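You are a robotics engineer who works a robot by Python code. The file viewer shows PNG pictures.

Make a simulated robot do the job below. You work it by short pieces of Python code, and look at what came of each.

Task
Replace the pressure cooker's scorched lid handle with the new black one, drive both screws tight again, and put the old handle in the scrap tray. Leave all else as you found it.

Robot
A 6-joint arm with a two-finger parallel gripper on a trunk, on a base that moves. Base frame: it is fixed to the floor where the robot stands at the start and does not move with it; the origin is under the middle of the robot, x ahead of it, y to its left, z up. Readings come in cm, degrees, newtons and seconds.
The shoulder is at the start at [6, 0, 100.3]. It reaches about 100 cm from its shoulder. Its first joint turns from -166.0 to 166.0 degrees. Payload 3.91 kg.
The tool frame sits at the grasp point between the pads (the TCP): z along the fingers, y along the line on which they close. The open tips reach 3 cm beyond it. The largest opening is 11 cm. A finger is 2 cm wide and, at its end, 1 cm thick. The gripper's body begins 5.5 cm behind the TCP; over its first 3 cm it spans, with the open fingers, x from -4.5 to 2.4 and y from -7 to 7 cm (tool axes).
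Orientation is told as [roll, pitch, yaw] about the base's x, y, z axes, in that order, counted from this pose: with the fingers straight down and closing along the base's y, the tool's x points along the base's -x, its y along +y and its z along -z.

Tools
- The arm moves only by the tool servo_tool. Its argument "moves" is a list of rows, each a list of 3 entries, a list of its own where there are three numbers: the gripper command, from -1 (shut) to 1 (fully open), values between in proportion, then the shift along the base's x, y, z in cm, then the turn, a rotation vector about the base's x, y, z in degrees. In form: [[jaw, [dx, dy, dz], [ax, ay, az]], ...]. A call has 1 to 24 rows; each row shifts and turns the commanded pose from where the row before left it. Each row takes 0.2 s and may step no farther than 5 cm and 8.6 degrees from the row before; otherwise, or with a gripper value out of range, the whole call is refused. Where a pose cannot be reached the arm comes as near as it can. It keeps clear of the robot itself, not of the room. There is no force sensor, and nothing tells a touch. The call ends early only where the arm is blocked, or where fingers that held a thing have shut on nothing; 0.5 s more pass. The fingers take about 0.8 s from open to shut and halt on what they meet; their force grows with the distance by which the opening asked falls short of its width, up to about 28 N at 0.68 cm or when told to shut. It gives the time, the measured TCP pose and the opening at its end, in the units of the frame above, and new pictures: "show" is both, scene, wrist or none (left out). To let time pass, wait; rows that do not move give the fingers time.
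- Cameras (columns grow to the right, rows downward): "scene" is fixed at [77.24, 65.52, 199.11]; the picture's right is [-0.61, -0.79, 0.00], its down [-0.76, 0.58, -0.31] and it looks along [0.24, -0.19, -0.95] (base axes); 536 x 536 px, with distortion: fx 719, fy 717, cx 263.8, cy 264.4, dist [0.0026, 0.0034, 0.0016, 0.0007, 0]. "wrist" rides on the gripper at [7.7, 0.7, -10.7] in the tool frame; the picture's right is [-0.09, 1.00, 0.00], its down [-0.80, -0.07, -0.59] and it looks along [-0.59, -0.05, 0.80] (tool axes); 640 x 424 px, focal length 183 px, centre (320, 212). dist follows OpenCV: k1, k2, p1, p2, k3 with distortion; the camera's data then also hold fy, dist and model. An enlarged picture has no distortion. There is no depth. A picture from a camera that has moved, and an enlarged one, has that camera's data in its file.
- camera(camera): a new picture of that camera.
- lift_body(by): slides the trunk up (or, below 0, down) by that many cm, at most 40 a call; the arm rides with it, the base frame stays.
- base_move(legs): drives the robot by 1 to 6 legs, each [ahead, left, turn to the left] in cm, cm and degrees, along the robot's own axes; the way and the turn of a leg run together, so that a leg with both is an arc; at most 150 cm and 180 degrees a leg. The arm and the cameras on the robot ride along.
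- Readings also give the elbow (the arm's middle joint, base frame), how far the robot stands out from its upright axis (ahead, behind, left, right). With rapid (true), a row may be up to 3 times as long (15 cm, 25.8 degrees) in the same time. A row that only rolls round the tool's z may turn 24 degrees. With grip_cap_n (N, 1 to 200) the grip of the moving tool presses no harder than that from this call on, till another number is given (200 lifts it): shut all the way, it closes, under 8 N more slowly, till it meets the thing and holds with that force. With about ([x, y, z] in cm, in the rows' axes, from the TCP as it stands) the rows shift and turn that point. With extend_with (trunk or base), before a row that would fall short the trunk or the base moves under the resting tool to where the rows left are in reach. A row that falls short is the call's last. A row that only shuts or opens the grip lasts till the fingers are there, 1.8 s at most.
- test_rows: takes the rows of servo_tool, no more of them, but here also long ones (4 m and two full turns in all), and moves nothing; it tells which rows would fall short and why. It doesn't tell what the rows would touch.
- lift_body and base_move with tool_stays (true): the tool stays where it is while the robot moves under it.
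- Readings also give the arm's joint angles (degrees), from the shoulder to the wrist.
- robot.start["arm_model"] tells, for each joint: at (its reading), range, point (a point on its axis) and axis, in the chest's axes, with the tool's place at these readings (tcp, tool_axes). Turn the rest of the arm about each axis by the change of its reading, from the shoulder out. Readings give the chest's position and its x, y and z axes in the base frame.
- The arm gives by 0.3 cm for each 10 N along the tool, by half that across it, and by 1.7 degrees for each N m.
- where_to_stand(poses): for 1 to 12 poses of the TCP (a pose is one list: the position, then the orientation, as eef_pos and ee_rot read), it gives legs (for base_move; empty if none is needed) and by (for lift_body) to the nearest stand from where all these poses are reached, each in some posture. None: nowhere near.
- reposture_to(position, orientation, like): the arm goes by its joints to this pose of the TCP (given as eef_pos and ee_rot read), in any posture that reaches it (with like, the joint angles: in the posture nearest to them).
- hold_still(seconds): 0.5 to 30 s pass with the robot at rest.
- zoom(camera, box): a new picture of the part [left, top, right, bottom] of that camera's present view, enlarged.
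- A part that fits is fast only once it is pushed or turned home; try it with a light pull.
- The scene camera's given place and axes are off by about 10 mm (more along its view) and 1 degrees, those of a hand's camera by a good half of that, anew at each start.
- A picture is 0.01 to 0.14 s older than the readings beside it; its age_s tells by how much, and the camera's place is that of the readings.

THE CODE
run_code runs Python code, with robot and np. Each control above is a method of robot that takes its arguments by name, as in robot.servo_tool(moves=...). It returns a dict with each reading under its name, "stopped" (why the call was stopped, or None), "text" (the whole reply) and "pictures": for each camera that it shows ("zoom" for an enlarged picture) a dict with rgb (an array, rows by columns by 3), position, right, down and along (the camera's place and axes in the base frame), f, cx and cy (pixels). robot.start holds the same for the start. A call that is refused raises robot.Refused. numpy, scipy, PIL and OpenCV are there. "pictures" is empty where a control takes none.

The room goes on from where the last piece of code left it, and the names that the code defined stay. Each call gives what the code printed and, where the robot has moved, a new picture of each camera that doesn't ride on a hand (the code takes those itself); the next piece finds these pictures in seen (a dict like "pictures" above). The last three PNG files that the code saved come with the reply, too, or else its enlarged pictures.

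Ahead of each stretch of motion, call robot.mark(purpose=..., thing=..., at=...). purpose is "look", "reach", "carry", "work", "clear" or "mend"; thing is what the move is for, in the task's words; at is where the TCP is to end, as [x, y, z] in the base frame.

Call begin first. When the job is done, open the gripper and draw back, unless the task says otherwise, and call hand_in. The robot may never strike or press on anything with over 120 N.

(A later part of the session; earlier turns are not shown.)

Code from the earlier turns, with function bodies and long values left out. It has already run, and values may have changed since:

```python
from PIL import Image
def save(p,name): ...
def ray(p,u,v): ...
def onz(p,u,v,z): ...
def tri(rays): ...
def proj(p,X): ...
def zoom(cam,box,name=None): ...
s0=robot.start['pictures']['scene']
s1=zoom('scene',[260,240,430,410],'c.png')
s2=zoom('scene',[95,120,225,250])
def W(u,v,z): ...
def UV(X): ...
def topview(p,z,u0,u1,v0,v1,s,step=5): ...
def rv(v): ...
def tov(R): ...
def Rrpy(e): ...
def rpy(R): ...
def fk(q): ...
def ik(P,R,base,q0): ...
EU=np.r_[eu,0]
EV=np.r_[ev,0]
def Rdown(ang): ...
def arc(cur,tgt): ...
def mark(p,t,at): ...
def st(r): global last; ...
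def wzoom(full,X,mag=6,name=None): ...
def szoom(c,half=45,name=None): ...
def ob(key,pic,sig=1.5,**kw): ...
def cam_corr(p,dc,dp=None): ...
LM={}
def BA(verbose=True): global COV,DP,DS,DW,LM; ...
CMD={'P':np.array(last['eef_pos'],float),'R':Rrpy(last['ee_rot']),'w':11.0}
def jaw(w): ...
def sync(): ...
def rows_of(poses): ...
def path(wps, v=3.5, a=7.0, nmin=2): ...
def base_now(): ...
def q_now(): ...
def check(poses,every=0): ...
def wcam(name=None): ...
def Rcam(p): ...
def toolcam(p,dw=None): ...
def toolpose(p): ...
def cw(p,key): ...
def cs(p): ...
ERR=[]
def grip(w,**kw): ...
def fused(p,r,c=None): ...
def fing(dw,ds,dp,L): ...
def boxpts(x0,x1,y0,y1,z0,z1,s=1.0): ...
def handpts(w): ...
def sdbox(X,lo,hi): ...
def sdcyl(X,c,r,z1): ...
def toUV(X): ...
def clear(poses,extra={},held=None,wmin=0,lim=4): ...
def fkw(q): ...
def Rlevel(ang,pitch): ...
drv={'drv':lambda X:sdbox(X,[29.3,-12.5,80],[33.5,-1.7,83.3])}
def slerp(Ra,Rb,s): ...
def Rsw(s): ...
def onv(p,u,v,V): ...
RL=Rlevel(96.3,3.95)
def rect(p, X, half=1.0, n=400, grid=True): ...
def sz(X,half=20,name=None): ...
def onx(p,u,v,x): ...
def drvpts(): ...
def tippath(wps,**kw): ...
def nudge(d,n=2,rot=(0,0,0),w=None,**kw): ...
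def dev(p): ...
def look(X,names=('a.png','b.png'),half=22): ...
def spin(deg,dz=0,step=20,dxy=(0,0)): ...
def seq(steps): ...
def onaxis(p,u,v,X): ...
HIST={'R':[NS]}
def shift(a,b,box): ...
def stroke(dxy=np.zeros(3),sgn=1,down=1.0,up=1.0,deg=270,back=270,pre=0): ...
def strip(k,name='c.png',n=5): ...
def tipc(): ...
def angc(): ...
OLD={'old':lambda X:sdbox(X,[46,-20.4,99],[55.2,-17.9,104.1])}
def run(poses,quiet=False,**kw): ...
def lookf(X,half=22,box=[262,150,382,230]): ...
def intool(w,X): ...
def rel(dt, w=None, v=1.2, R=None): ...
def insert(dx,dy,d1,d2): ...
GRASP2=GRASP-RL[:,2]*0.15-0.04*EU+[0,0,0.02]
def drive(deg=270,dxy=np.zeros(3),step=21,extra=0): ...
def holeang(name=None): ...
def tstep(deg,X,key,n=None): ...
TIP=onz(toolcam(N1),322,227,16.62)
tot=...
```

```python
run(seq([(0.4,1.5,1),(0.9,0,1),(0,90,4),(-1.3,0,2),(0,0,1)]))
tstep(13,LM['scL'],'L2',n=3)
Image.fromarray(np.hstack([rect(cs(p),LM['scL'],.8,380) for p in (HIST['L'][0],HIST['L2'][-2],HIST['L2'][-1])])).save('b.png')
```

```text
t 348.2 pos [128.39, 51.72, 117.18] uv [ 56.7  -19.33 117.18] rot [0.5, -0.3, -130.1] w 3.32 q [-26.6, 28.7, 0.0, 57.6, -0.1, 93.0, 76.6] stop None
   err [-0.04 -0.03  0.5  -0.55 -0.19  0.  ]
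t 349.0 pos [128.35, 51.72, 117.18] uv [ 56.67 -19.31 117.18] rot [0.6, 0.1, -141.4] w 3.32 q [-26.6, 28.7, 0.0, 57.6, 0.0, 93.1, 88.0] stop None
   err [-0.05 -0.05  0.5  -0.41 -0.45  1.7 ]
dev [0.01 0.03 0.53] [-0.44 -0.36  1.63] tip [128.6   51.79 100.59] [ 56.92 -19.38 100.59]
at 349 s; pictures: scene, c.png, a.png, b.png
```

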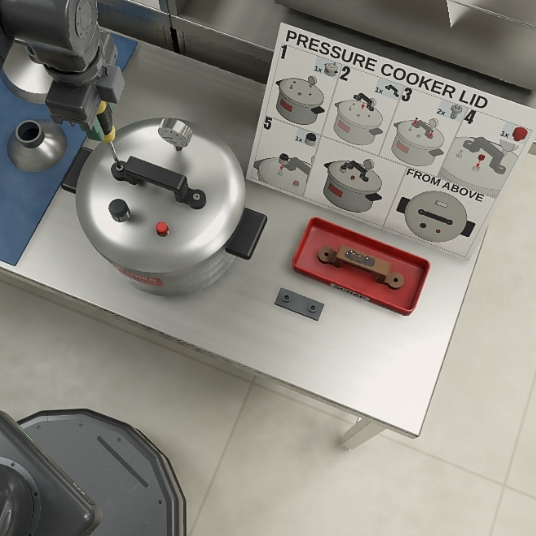

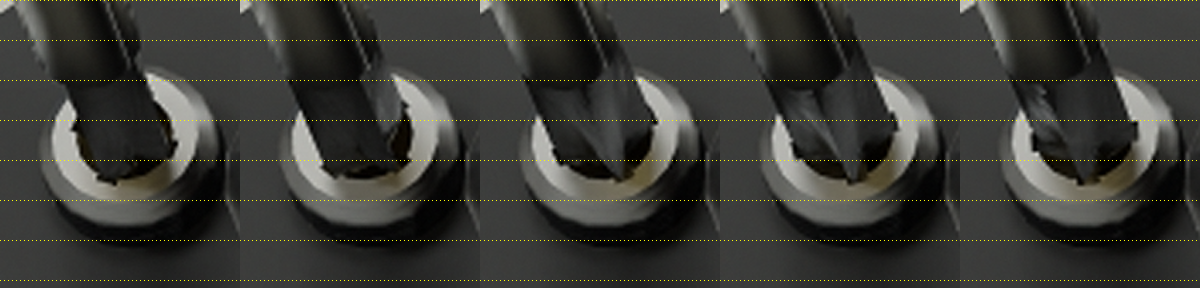

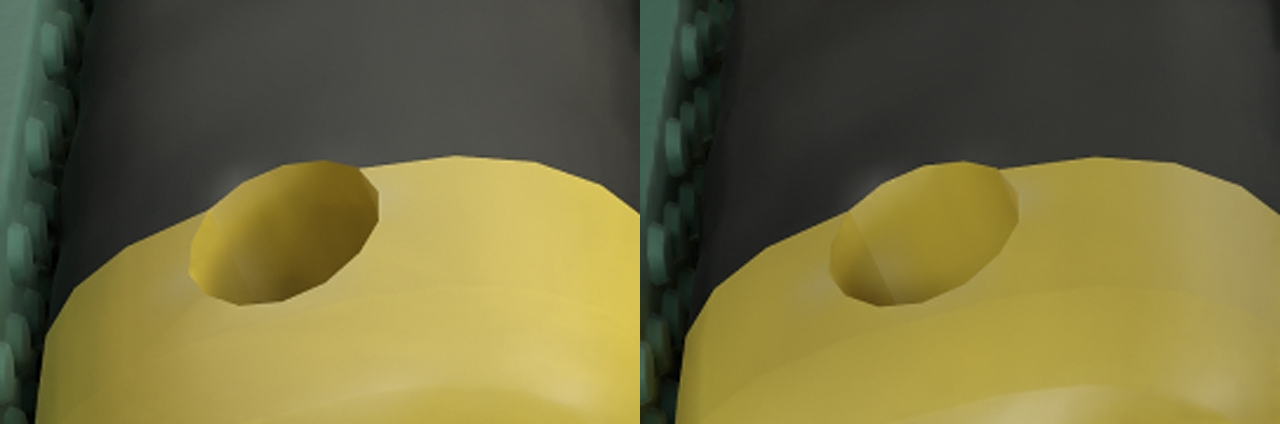

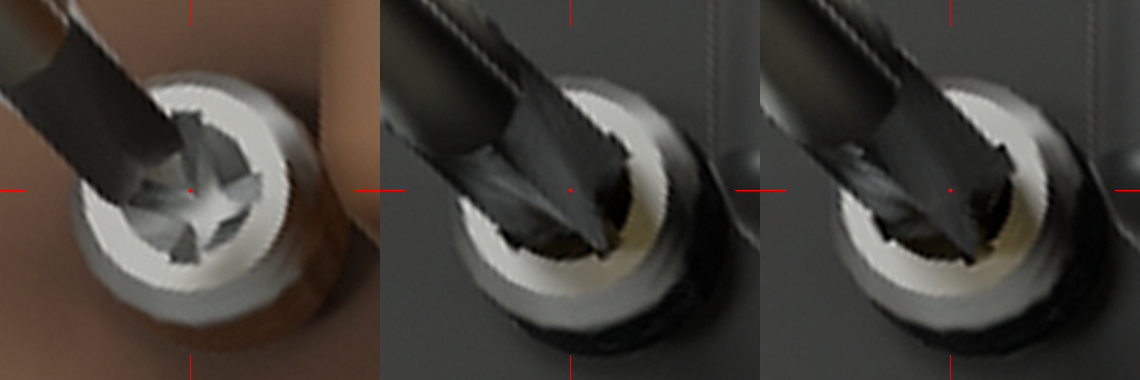

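```python
tstep(7,LM['scL'],'L2',n=2)
Image.fromarray(np.hstack([rect(cs(p),LM['scL'],.8,380) for p in (HIST['L'][0],HIST['L2'][-2],HIST['L2'][-1])])).save('b.png')
```

```text
t 349.7 pos [128.33, 51.93, 117.19] uv [ 56.76 -19.12 117.19] rot [0.7, -0.2, -148.2] w 3.32 q [-26.6, 28.5, 0.0, 57.9, -0.1, 92.8, 94.8] stop None
   err [-0.06  0.15  0.51 -0.7  -0.19  1.9 ]
dev [-0.03  0.16  0.56] [-0.68 -0.22  1.85] tip [128.52  51.86 100.62] [ 56.89 -19.28 100.62]
at 350 s; pictures: scene, c.png, a.png, b.png
```

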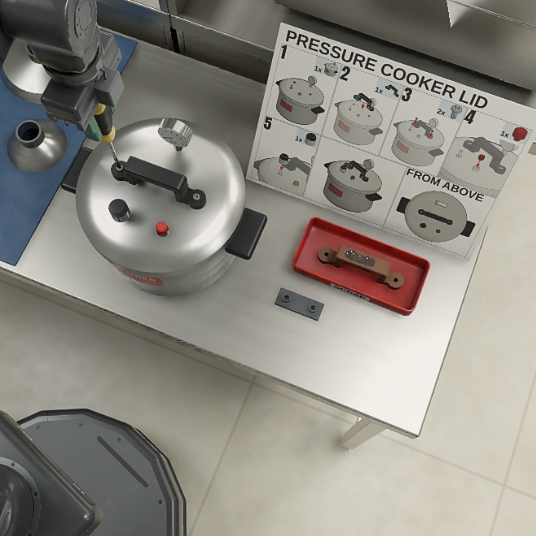

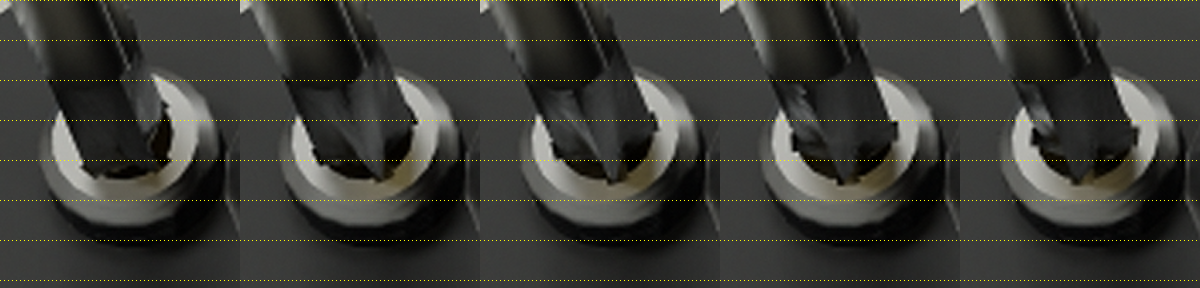

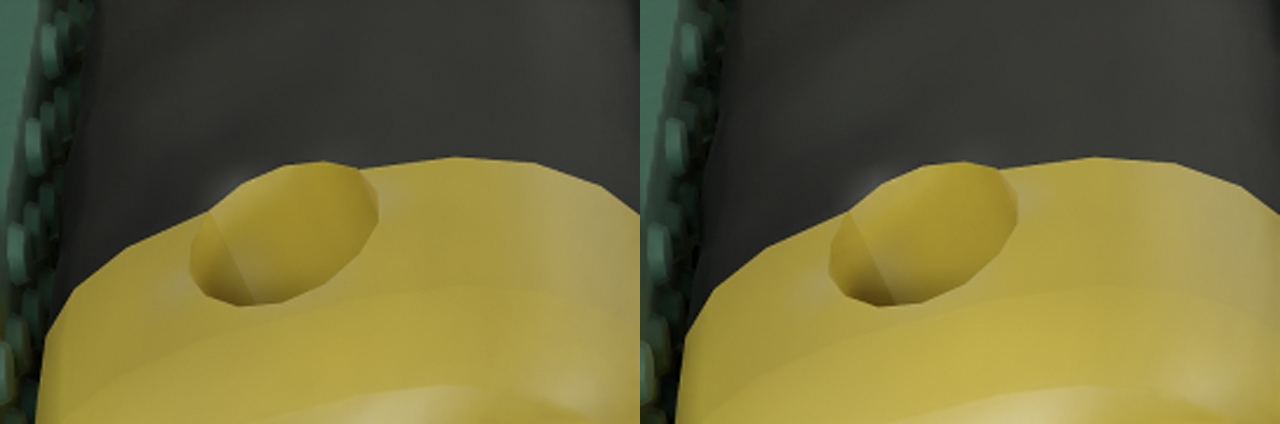

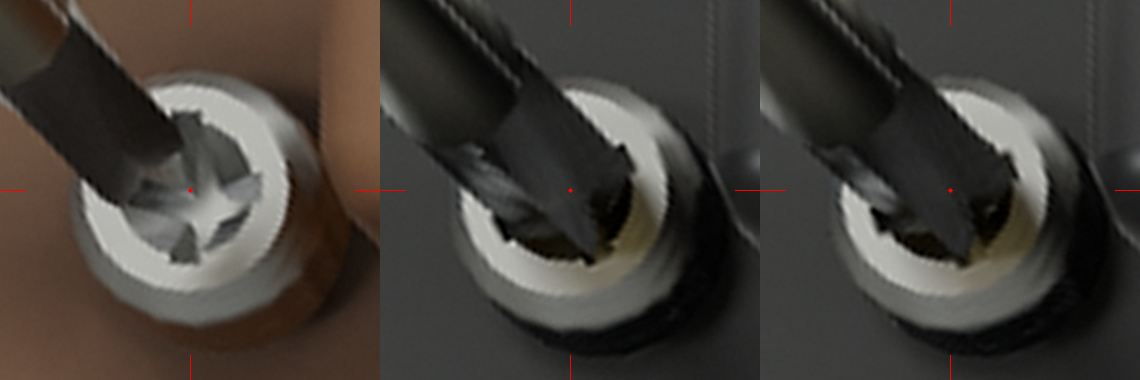

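```python
mark('carry','screwdriver',GRASP2)
ps=seq([(0.45,1.7,1),(1.0,0,1)])
keep=dict(CMD); CMD['P'],CMD['R']=ps[-1][0],ps[-1][1]
Rm=CMD['R']; Tg=GRASP2+RL@TIP
ps+=tippath([(W(57.1,-18.8,104.8),Rm,0),(W(52,-16.8,106.2),Rm,0),(W(43,-16.3,106),Rm,0),(W(33.5,-16.5,102.7),slerp(RL,Rm,0.85),0),(W(30.3,-16,94),slerp(RL,Rm,0.4),0),(W(31.8,-20,85.5),slerp(RL,Rm,0.05),0),(Tg+[0,0,1.2],RL,0)],v=3.2,a=7)
CMD.update(keep)
ok=check(ps); m=max(np.linalg.norm(r[1]) for r in rows_of(ps)); print(m); clear(ps,OLD,held=drvpts(),wmin=3.3)
if ok and m<5:
    run(ps[:len(ps)-24] if len(ps)>24 else ps)
    if len(ps)>24: run(ps[-24:])
zL3=sz(LM['scL'],14); zR3=sz(LM['scR'],14); Image.fromarray(np.hstack([zL3['rgb'],zR3['rgb']])).save('c.png')
P1_=fused(zoom('wrist',[235,130,415,250],'a.png'),last); dev(P1_)
```

```text
n 27 min [-26.75  25.83  50.52   0.03  69.84  11.13] max [ 43.41  66.9  101.27 112.09 101.71  95.06] end [ 39.88  66.9  101.15 112.09  81.4   11.13] err 0.0 maxstep 8.2
4.786630979427714
{('held', 'pot'): (2.0, 0), ('held', 'old'): (1.2, 0), ('held', 'side'): (3.4, 21), ('held', 'tray'): (3.4, 24), ('fing', 'table'): (1.5, 26), ('body', 'table'): (1.3, 26), ('held', 'table'): (0.8, 26)}
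t 351.3 pos [128.34, 52.13, 119.45] uv [ 56.87 -18.95 119.45] rot [0.2, 0.1, -148.4] w 3.32 q [-26.7, 28.2, 0.0, 54.6, 0.1, 97.1, 95.0] stop None
   err [-0.05  0.09 -0.11 -0.12 -0.19  0.  ]
t 357.1 pos [99.26, 50.74, 82.6] uv [31.08 -5.44 82.6 ] rot [-2.9, 85.9, 123.7] w 3.32 q [39.9, 67.0, 0.0, 101.3, 112.1, 81.3, 11.0] stop None
   err [-0.24 -0.07 -0.23  0.24 -0.08 -0.11]
dev [-0.14 -0.02 -0.18] [ 0.3  -0.07 -0.09] tip [109.28  37.5   81.59] [ 33.03 -21.93  81.59]
at 357 s; pictures: scene, c.png, a.png
```

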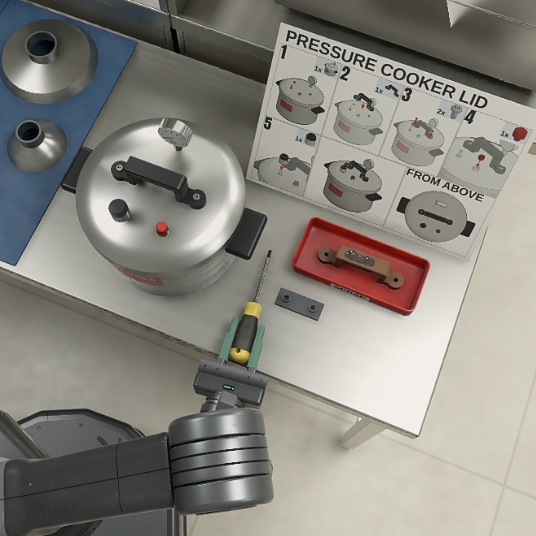

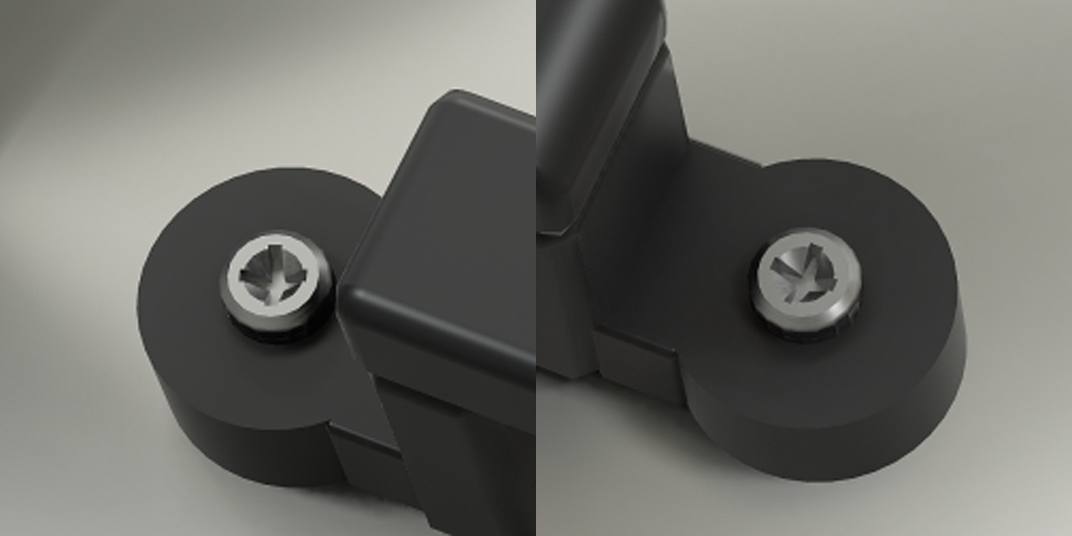

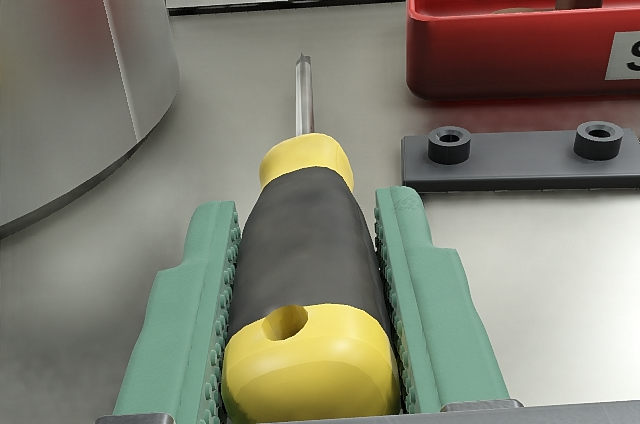

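```python
CMD['P']=CMD['P']+np.array([-0.05,0,-0.12])
Pd=GRASP2+[0,0,0.04]
run(path([(Pd,RL,0)],v=1.0)+[(Pd,RL,5.6)])
TOP=W(31.35,-6.5,83.7)
mark('reach','screwdriver',TOP)
wps=[(W(31,-2.5,84.3),RL,5.6),(W(30.8,1.5,86.8),Rsw(0.85),5.8),(W(31.3,2.0,88.3),Rsw(0.5),5.8),(W(31.3,-3.2,89.5),Rsw(0.15),5.8),(W(31.3,-6.4,87.8),Rsw(0),5.8)]
ps=path(wps,a=8.2); ok=check(ps); m=max(np.linalg.norm(r[2]) for r in rows_of(ps)); print(m); clear(ps[3:],drv)
```

```text
t 358.4 pos [99.51, 50.74, 81.67] uv [31.3  -5.56 81.67] rot [-3.7, 85.8, 123.0] w 5.64 q [39.7, 68.6, 0.0, 100.7, 112.3, 81.6, 10.1] stop None
   err [ 0.01 -0.07 -0.    0.36 -0.07 -0.01]
n 25 min [  4.69  40.32  85.15   0.02  47.67 -31.21] max [ 46.95  67.52 103.94 110.94  82.4   10.61] end [  4.69  40.83  91.54   0.02  47.67 -31.21] err 0.0 maxstep 8.8
8.159027641428935
{('fing', 'drv'): (1.4, 0), ('body', 'pot'): (1.5, 21)}
at 358 s; pictures: scene
```

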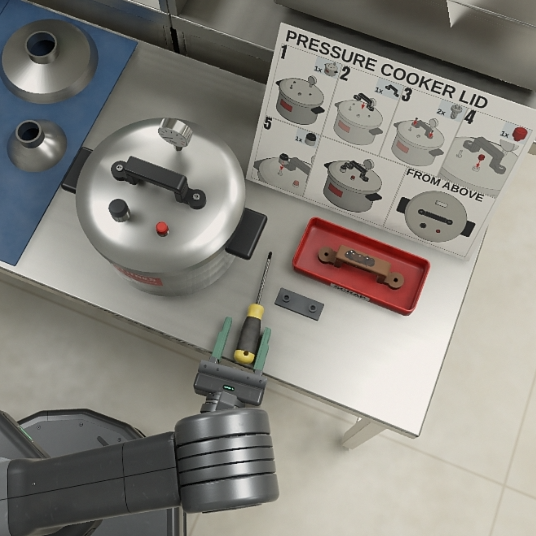

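```python
V1=zoom('wrist',[235,130,415,250],'a.png'); V2=szoom((254,310),66,'b.png')
```

```text
at 358 s; pictures: a.png, b.png
```

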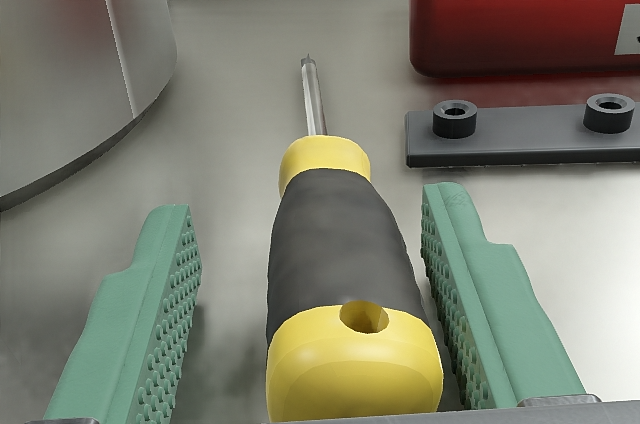

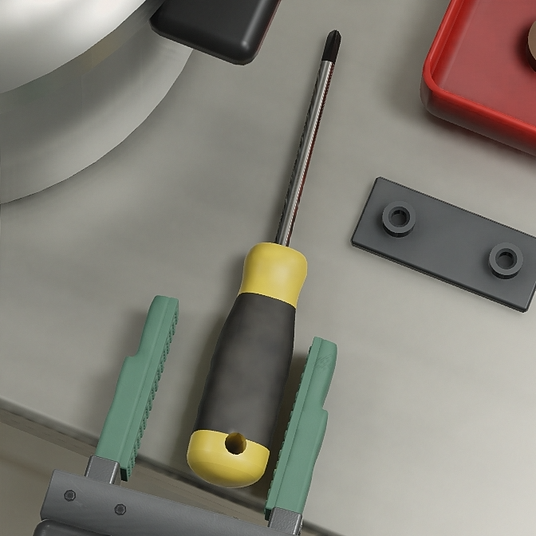

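```python
cap=onz(cs(V2),228,460,81.75); tp=onz(cs(V2),335,30,80.6); d=cap-tp; ang=np.degrees(np.arctan2(d@EV,d@EU)); print(UV(cap),UV(tp),ang)
u_=d/np.linalg.norm(d); TOP=cap-u_*3.85; TOP[2]=83.6; RTOP=Rdown(ang); print(UV(TOP))
mark('reach','screwdriver',TOP)
wps=[(W(30.5,-2.5,84.3),RL,5.8),(W(30.2,1.5,86.8),Rsw(0.85),5.8),(W(30.6,2.0,88.3),Rsw(0.5),5.8),(W(30.6,-3.0,89.5),Rsw(0.15),5.8),(TOP+[0,0,4.1],RTOP,5.8),(TOP,RTOP,5.8)]
drv={'drv':lambda X:sdbox(X,[28.7,-12.5,80],[33,-1.5,83.3])}
ps=path(wps,v=2.5,a=8.2); ok=check(ps); m=max(np.linalg.norm(r[2]) for r in rows_of(ps)); print(m); clear(ps[3:-3],drv)
if ok and m<8.6:
    run(ps[:24]); run(ps[24:])
V3=zoom('wrist',[240,120,420,240],'a.png')
```

```text
[30.27 -2.85 81.75] [ 33.17 -22.06  80.6 ] 98.58586369395857
[30.84 -6.65 83.6 ]
n 28 min [  5.06  40.82  84.31   0.02  42.6  -34.16] max [ 47.28  67.99 102.63 111.31  82.66  11.37] end [  5.06  45.82  91.62   0.02  42.6  -34.16] err 0.0 maxstep 8.2
7.971922918074834
{('fing', 'table'): (4.0, 0), ('fing', 'drv'): (1.0, 0), ('body', 'pot'): (1.9, 21)}
t 364.2 pos [99.27, 50.37, 88.88] uv [30.9  -5.76 88.88] rot [6.4, 1.7, -60.7] w 5.64 q [7.8, 40.7, 0.0, 87.7, 6.0, 56.0, -30.7] stop None
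   err [ 0.17 -0.02  0.08  0.12  0.08  0.16]
t 365.4 pos [99.58, 49.56, 83.47] uv [30.76 -6.62 83.47] rot [0.1, 0.1, -51.2] w 5.64 q [5.1, 45.5, 0.0, 91.8, -0.1, 42.7, -34.1] stop None
   err [-0.09 -0.01 -0.13  0.14 -0.02 -0.19]
at 365 s; pictures: scene, a.png
```

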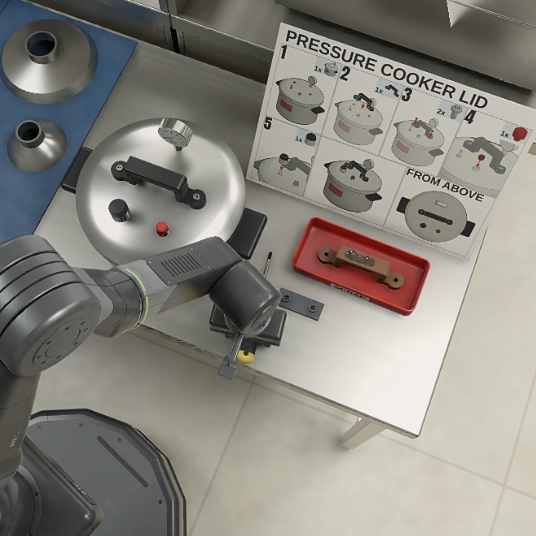

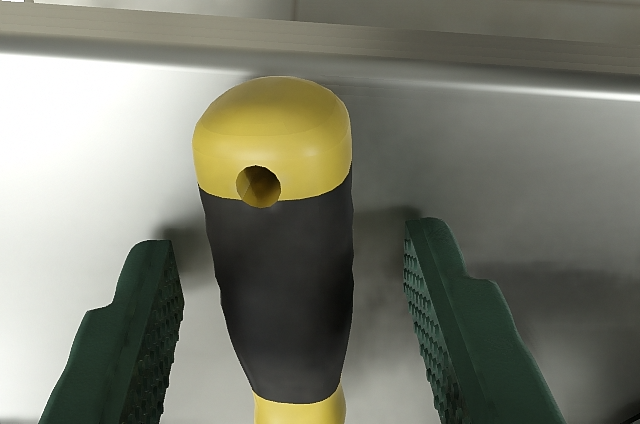

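```python
grip(0)
END=W(23.0,-8.6,83.58)
mark('carry','screwdriver',END)
ps=path([(W(30.8,-6.6,88.3),Rdown(97),0),(W(27,-7,90),Rdown(55),0),(W(23.4,-8.4,88.3),Rdown(4),0),(END,Rdown(-1.4),0)],v=2.5)
ok=check(ps)
if ok and last['gripper_width']>3: run(ps)
V3=zoom('wrist',[240,120,420,240],'a.png')
```

```text
t 366.6 pos [99.6, 49.59, 83.52] uv [30.79 -6.6  83.52] rot [0.1, 0.0, -51.0] w 3.31 q [5.1, 45.5, 0.0, 91.8, 0.1, 42.7, -34.3] stop None
   err [-0.07  0.02 -0.08  0.06 -0.08  0.01]
n 19 min [  5.21  40.12  79.19   0.01  44.35 -34.01] max [11.81 51.01 91.19  0.02 55.01 59.08] end [11.81 51.01 79.46  0.01 49.57 59.08] err 0.0 maxstep 6.7
t 370.8 pos [93.83, 43.91, 83.6] uv [22.94 -8.58 83.6 ] rot [0.1, 0.0, -150.8] w 3.31 q [11.7, 50.7, 0.0, 79.9, -0.1, 49.2, 59.1] stop None
   err [-0.06 -0.01  0.02 -0.09 -0.04  0.2 ]
at 371 s; pictures: scene, a.png
```

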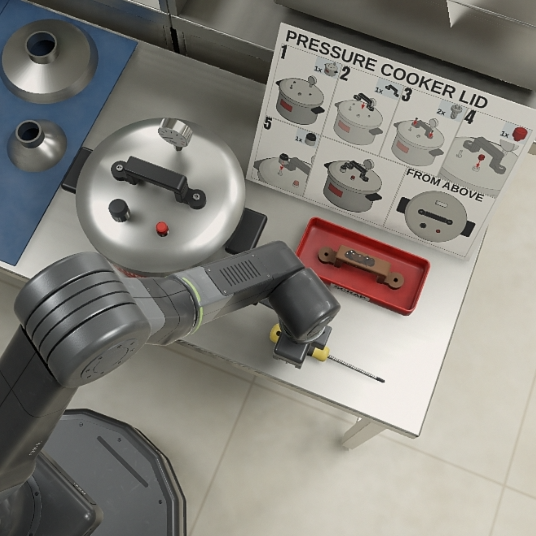

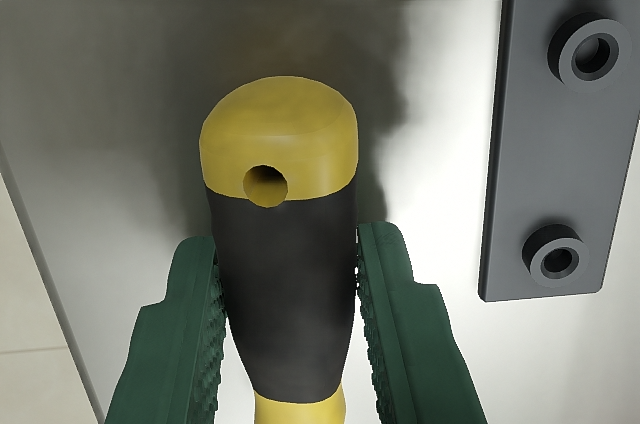

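```python
FIN=W(20,8,106)
mark('clear','screwdriver',FIN)
grip(5.8)
ps=path([(W(22.8,-8.2,90),CMD['R'],5.8),(FIN,CMD['R'],11)],v=3.5)
if check(ps): run(ps)
f0=robot.camera(camera='scene')['pictures']['scene']
Image.fromarray(np.hstack([s0['rgb'],f0['rgb']])).save('a.png')
f1=zoom('scene',[95,120,225,250]); Image.fromarray(np.hstack([s2['rgb'],f1['rgb']])).save('b.png')
f2=zoom('scene',[260,240,430,410]); Image.fromarray(np.hstack([s1['rgb'],f2['rgb']])).save('c.png')
```

```text
t 371.6 pos [93.83, 43.97, 83.74] uv [22.97 -8.53 83.74] rot [0.0, 0.1, -150.8] w 5.78 q [11.8, 50.6, 0.0, 79.9, 0.0, 49.3, 59.0] stop None
   err [-0.06  0.05  0.16  0.05 -0.08  0.2 ]
n 10 min [11.8  23.04 77.82  0.01 51.09 44.21] max [26.69 49.65 84.01  0.02 73.   59.09] end [26.69 23.04 84.01  0.01 73.   44.21] err 0.0 maxstep 3.7
t 374.2 pos [82.87, 56.94, 106.01] uv [ 20.08   8.21 106.01] rot [0.0, 0.1, -150.8] w 11.0 q [26.7, 22.7, 0.0, 84.4, 0.0, 72.8, 44.1] stop None
   err [-0.03  0.22  0.01  0.05 -0.08  0.2 ]
at 374 s; pictures: scene, a.png, b.png, c.png
```

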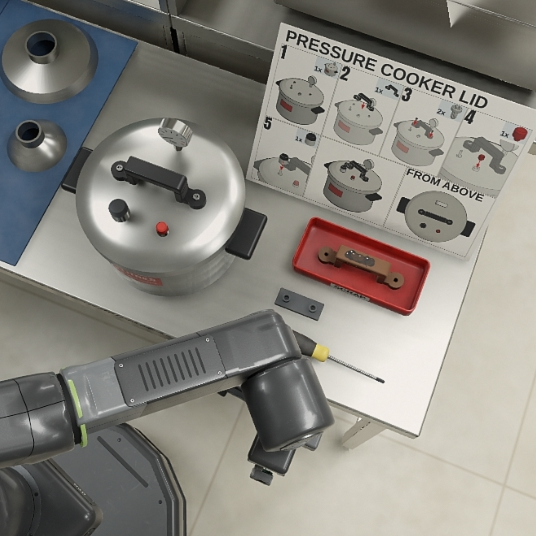

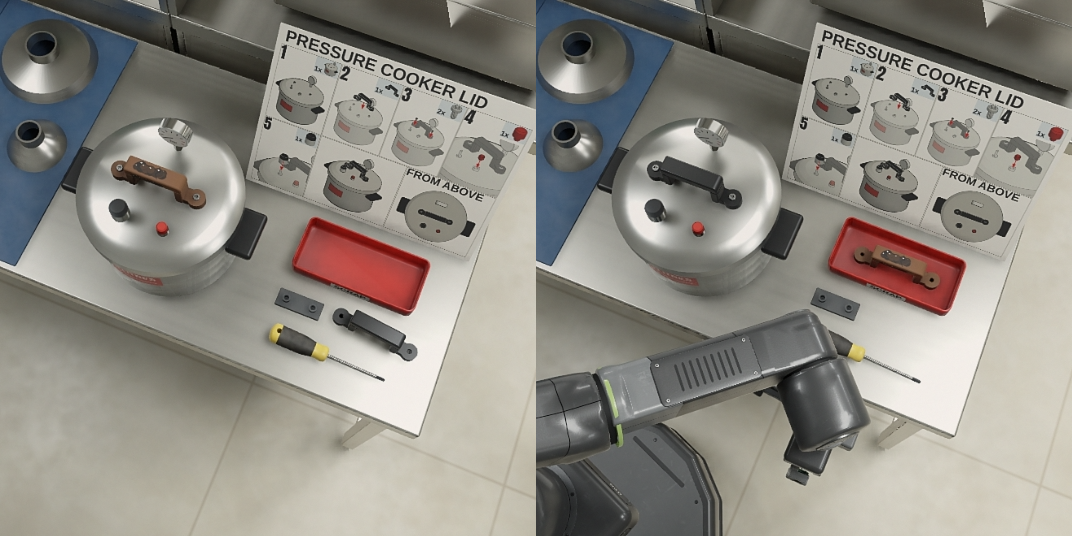

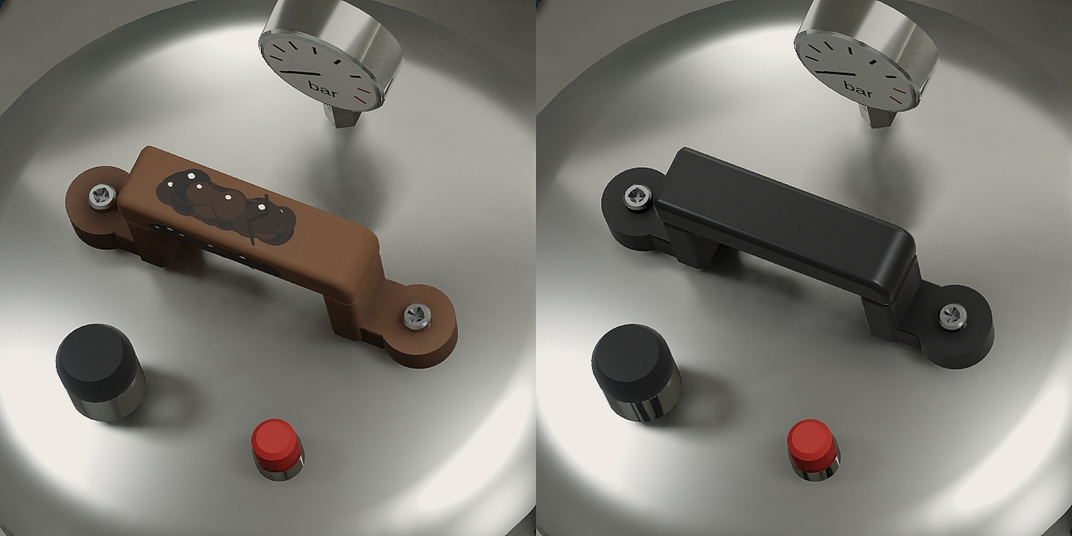

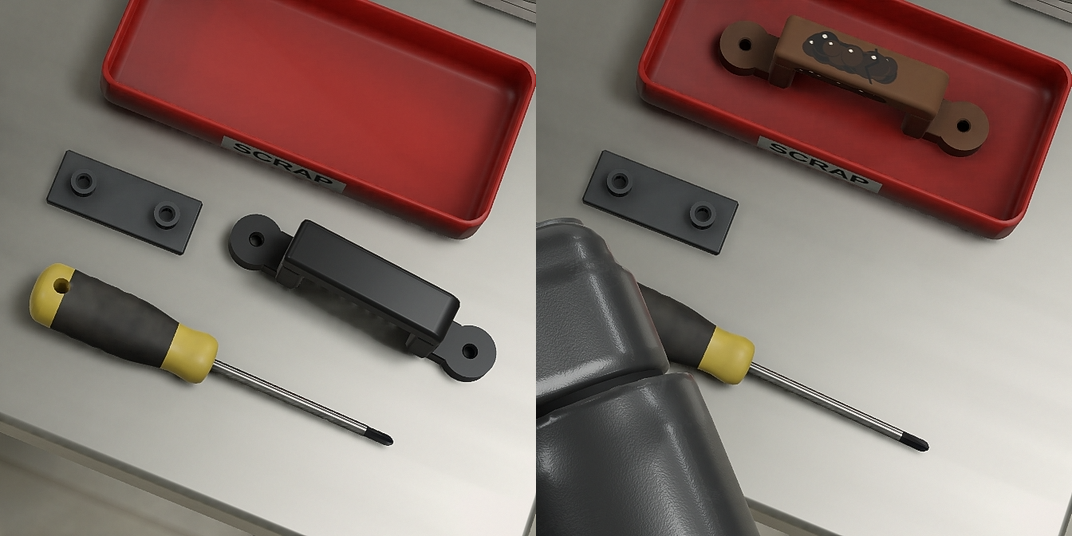

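Request:
hand_in()

```text
Handed in.
```

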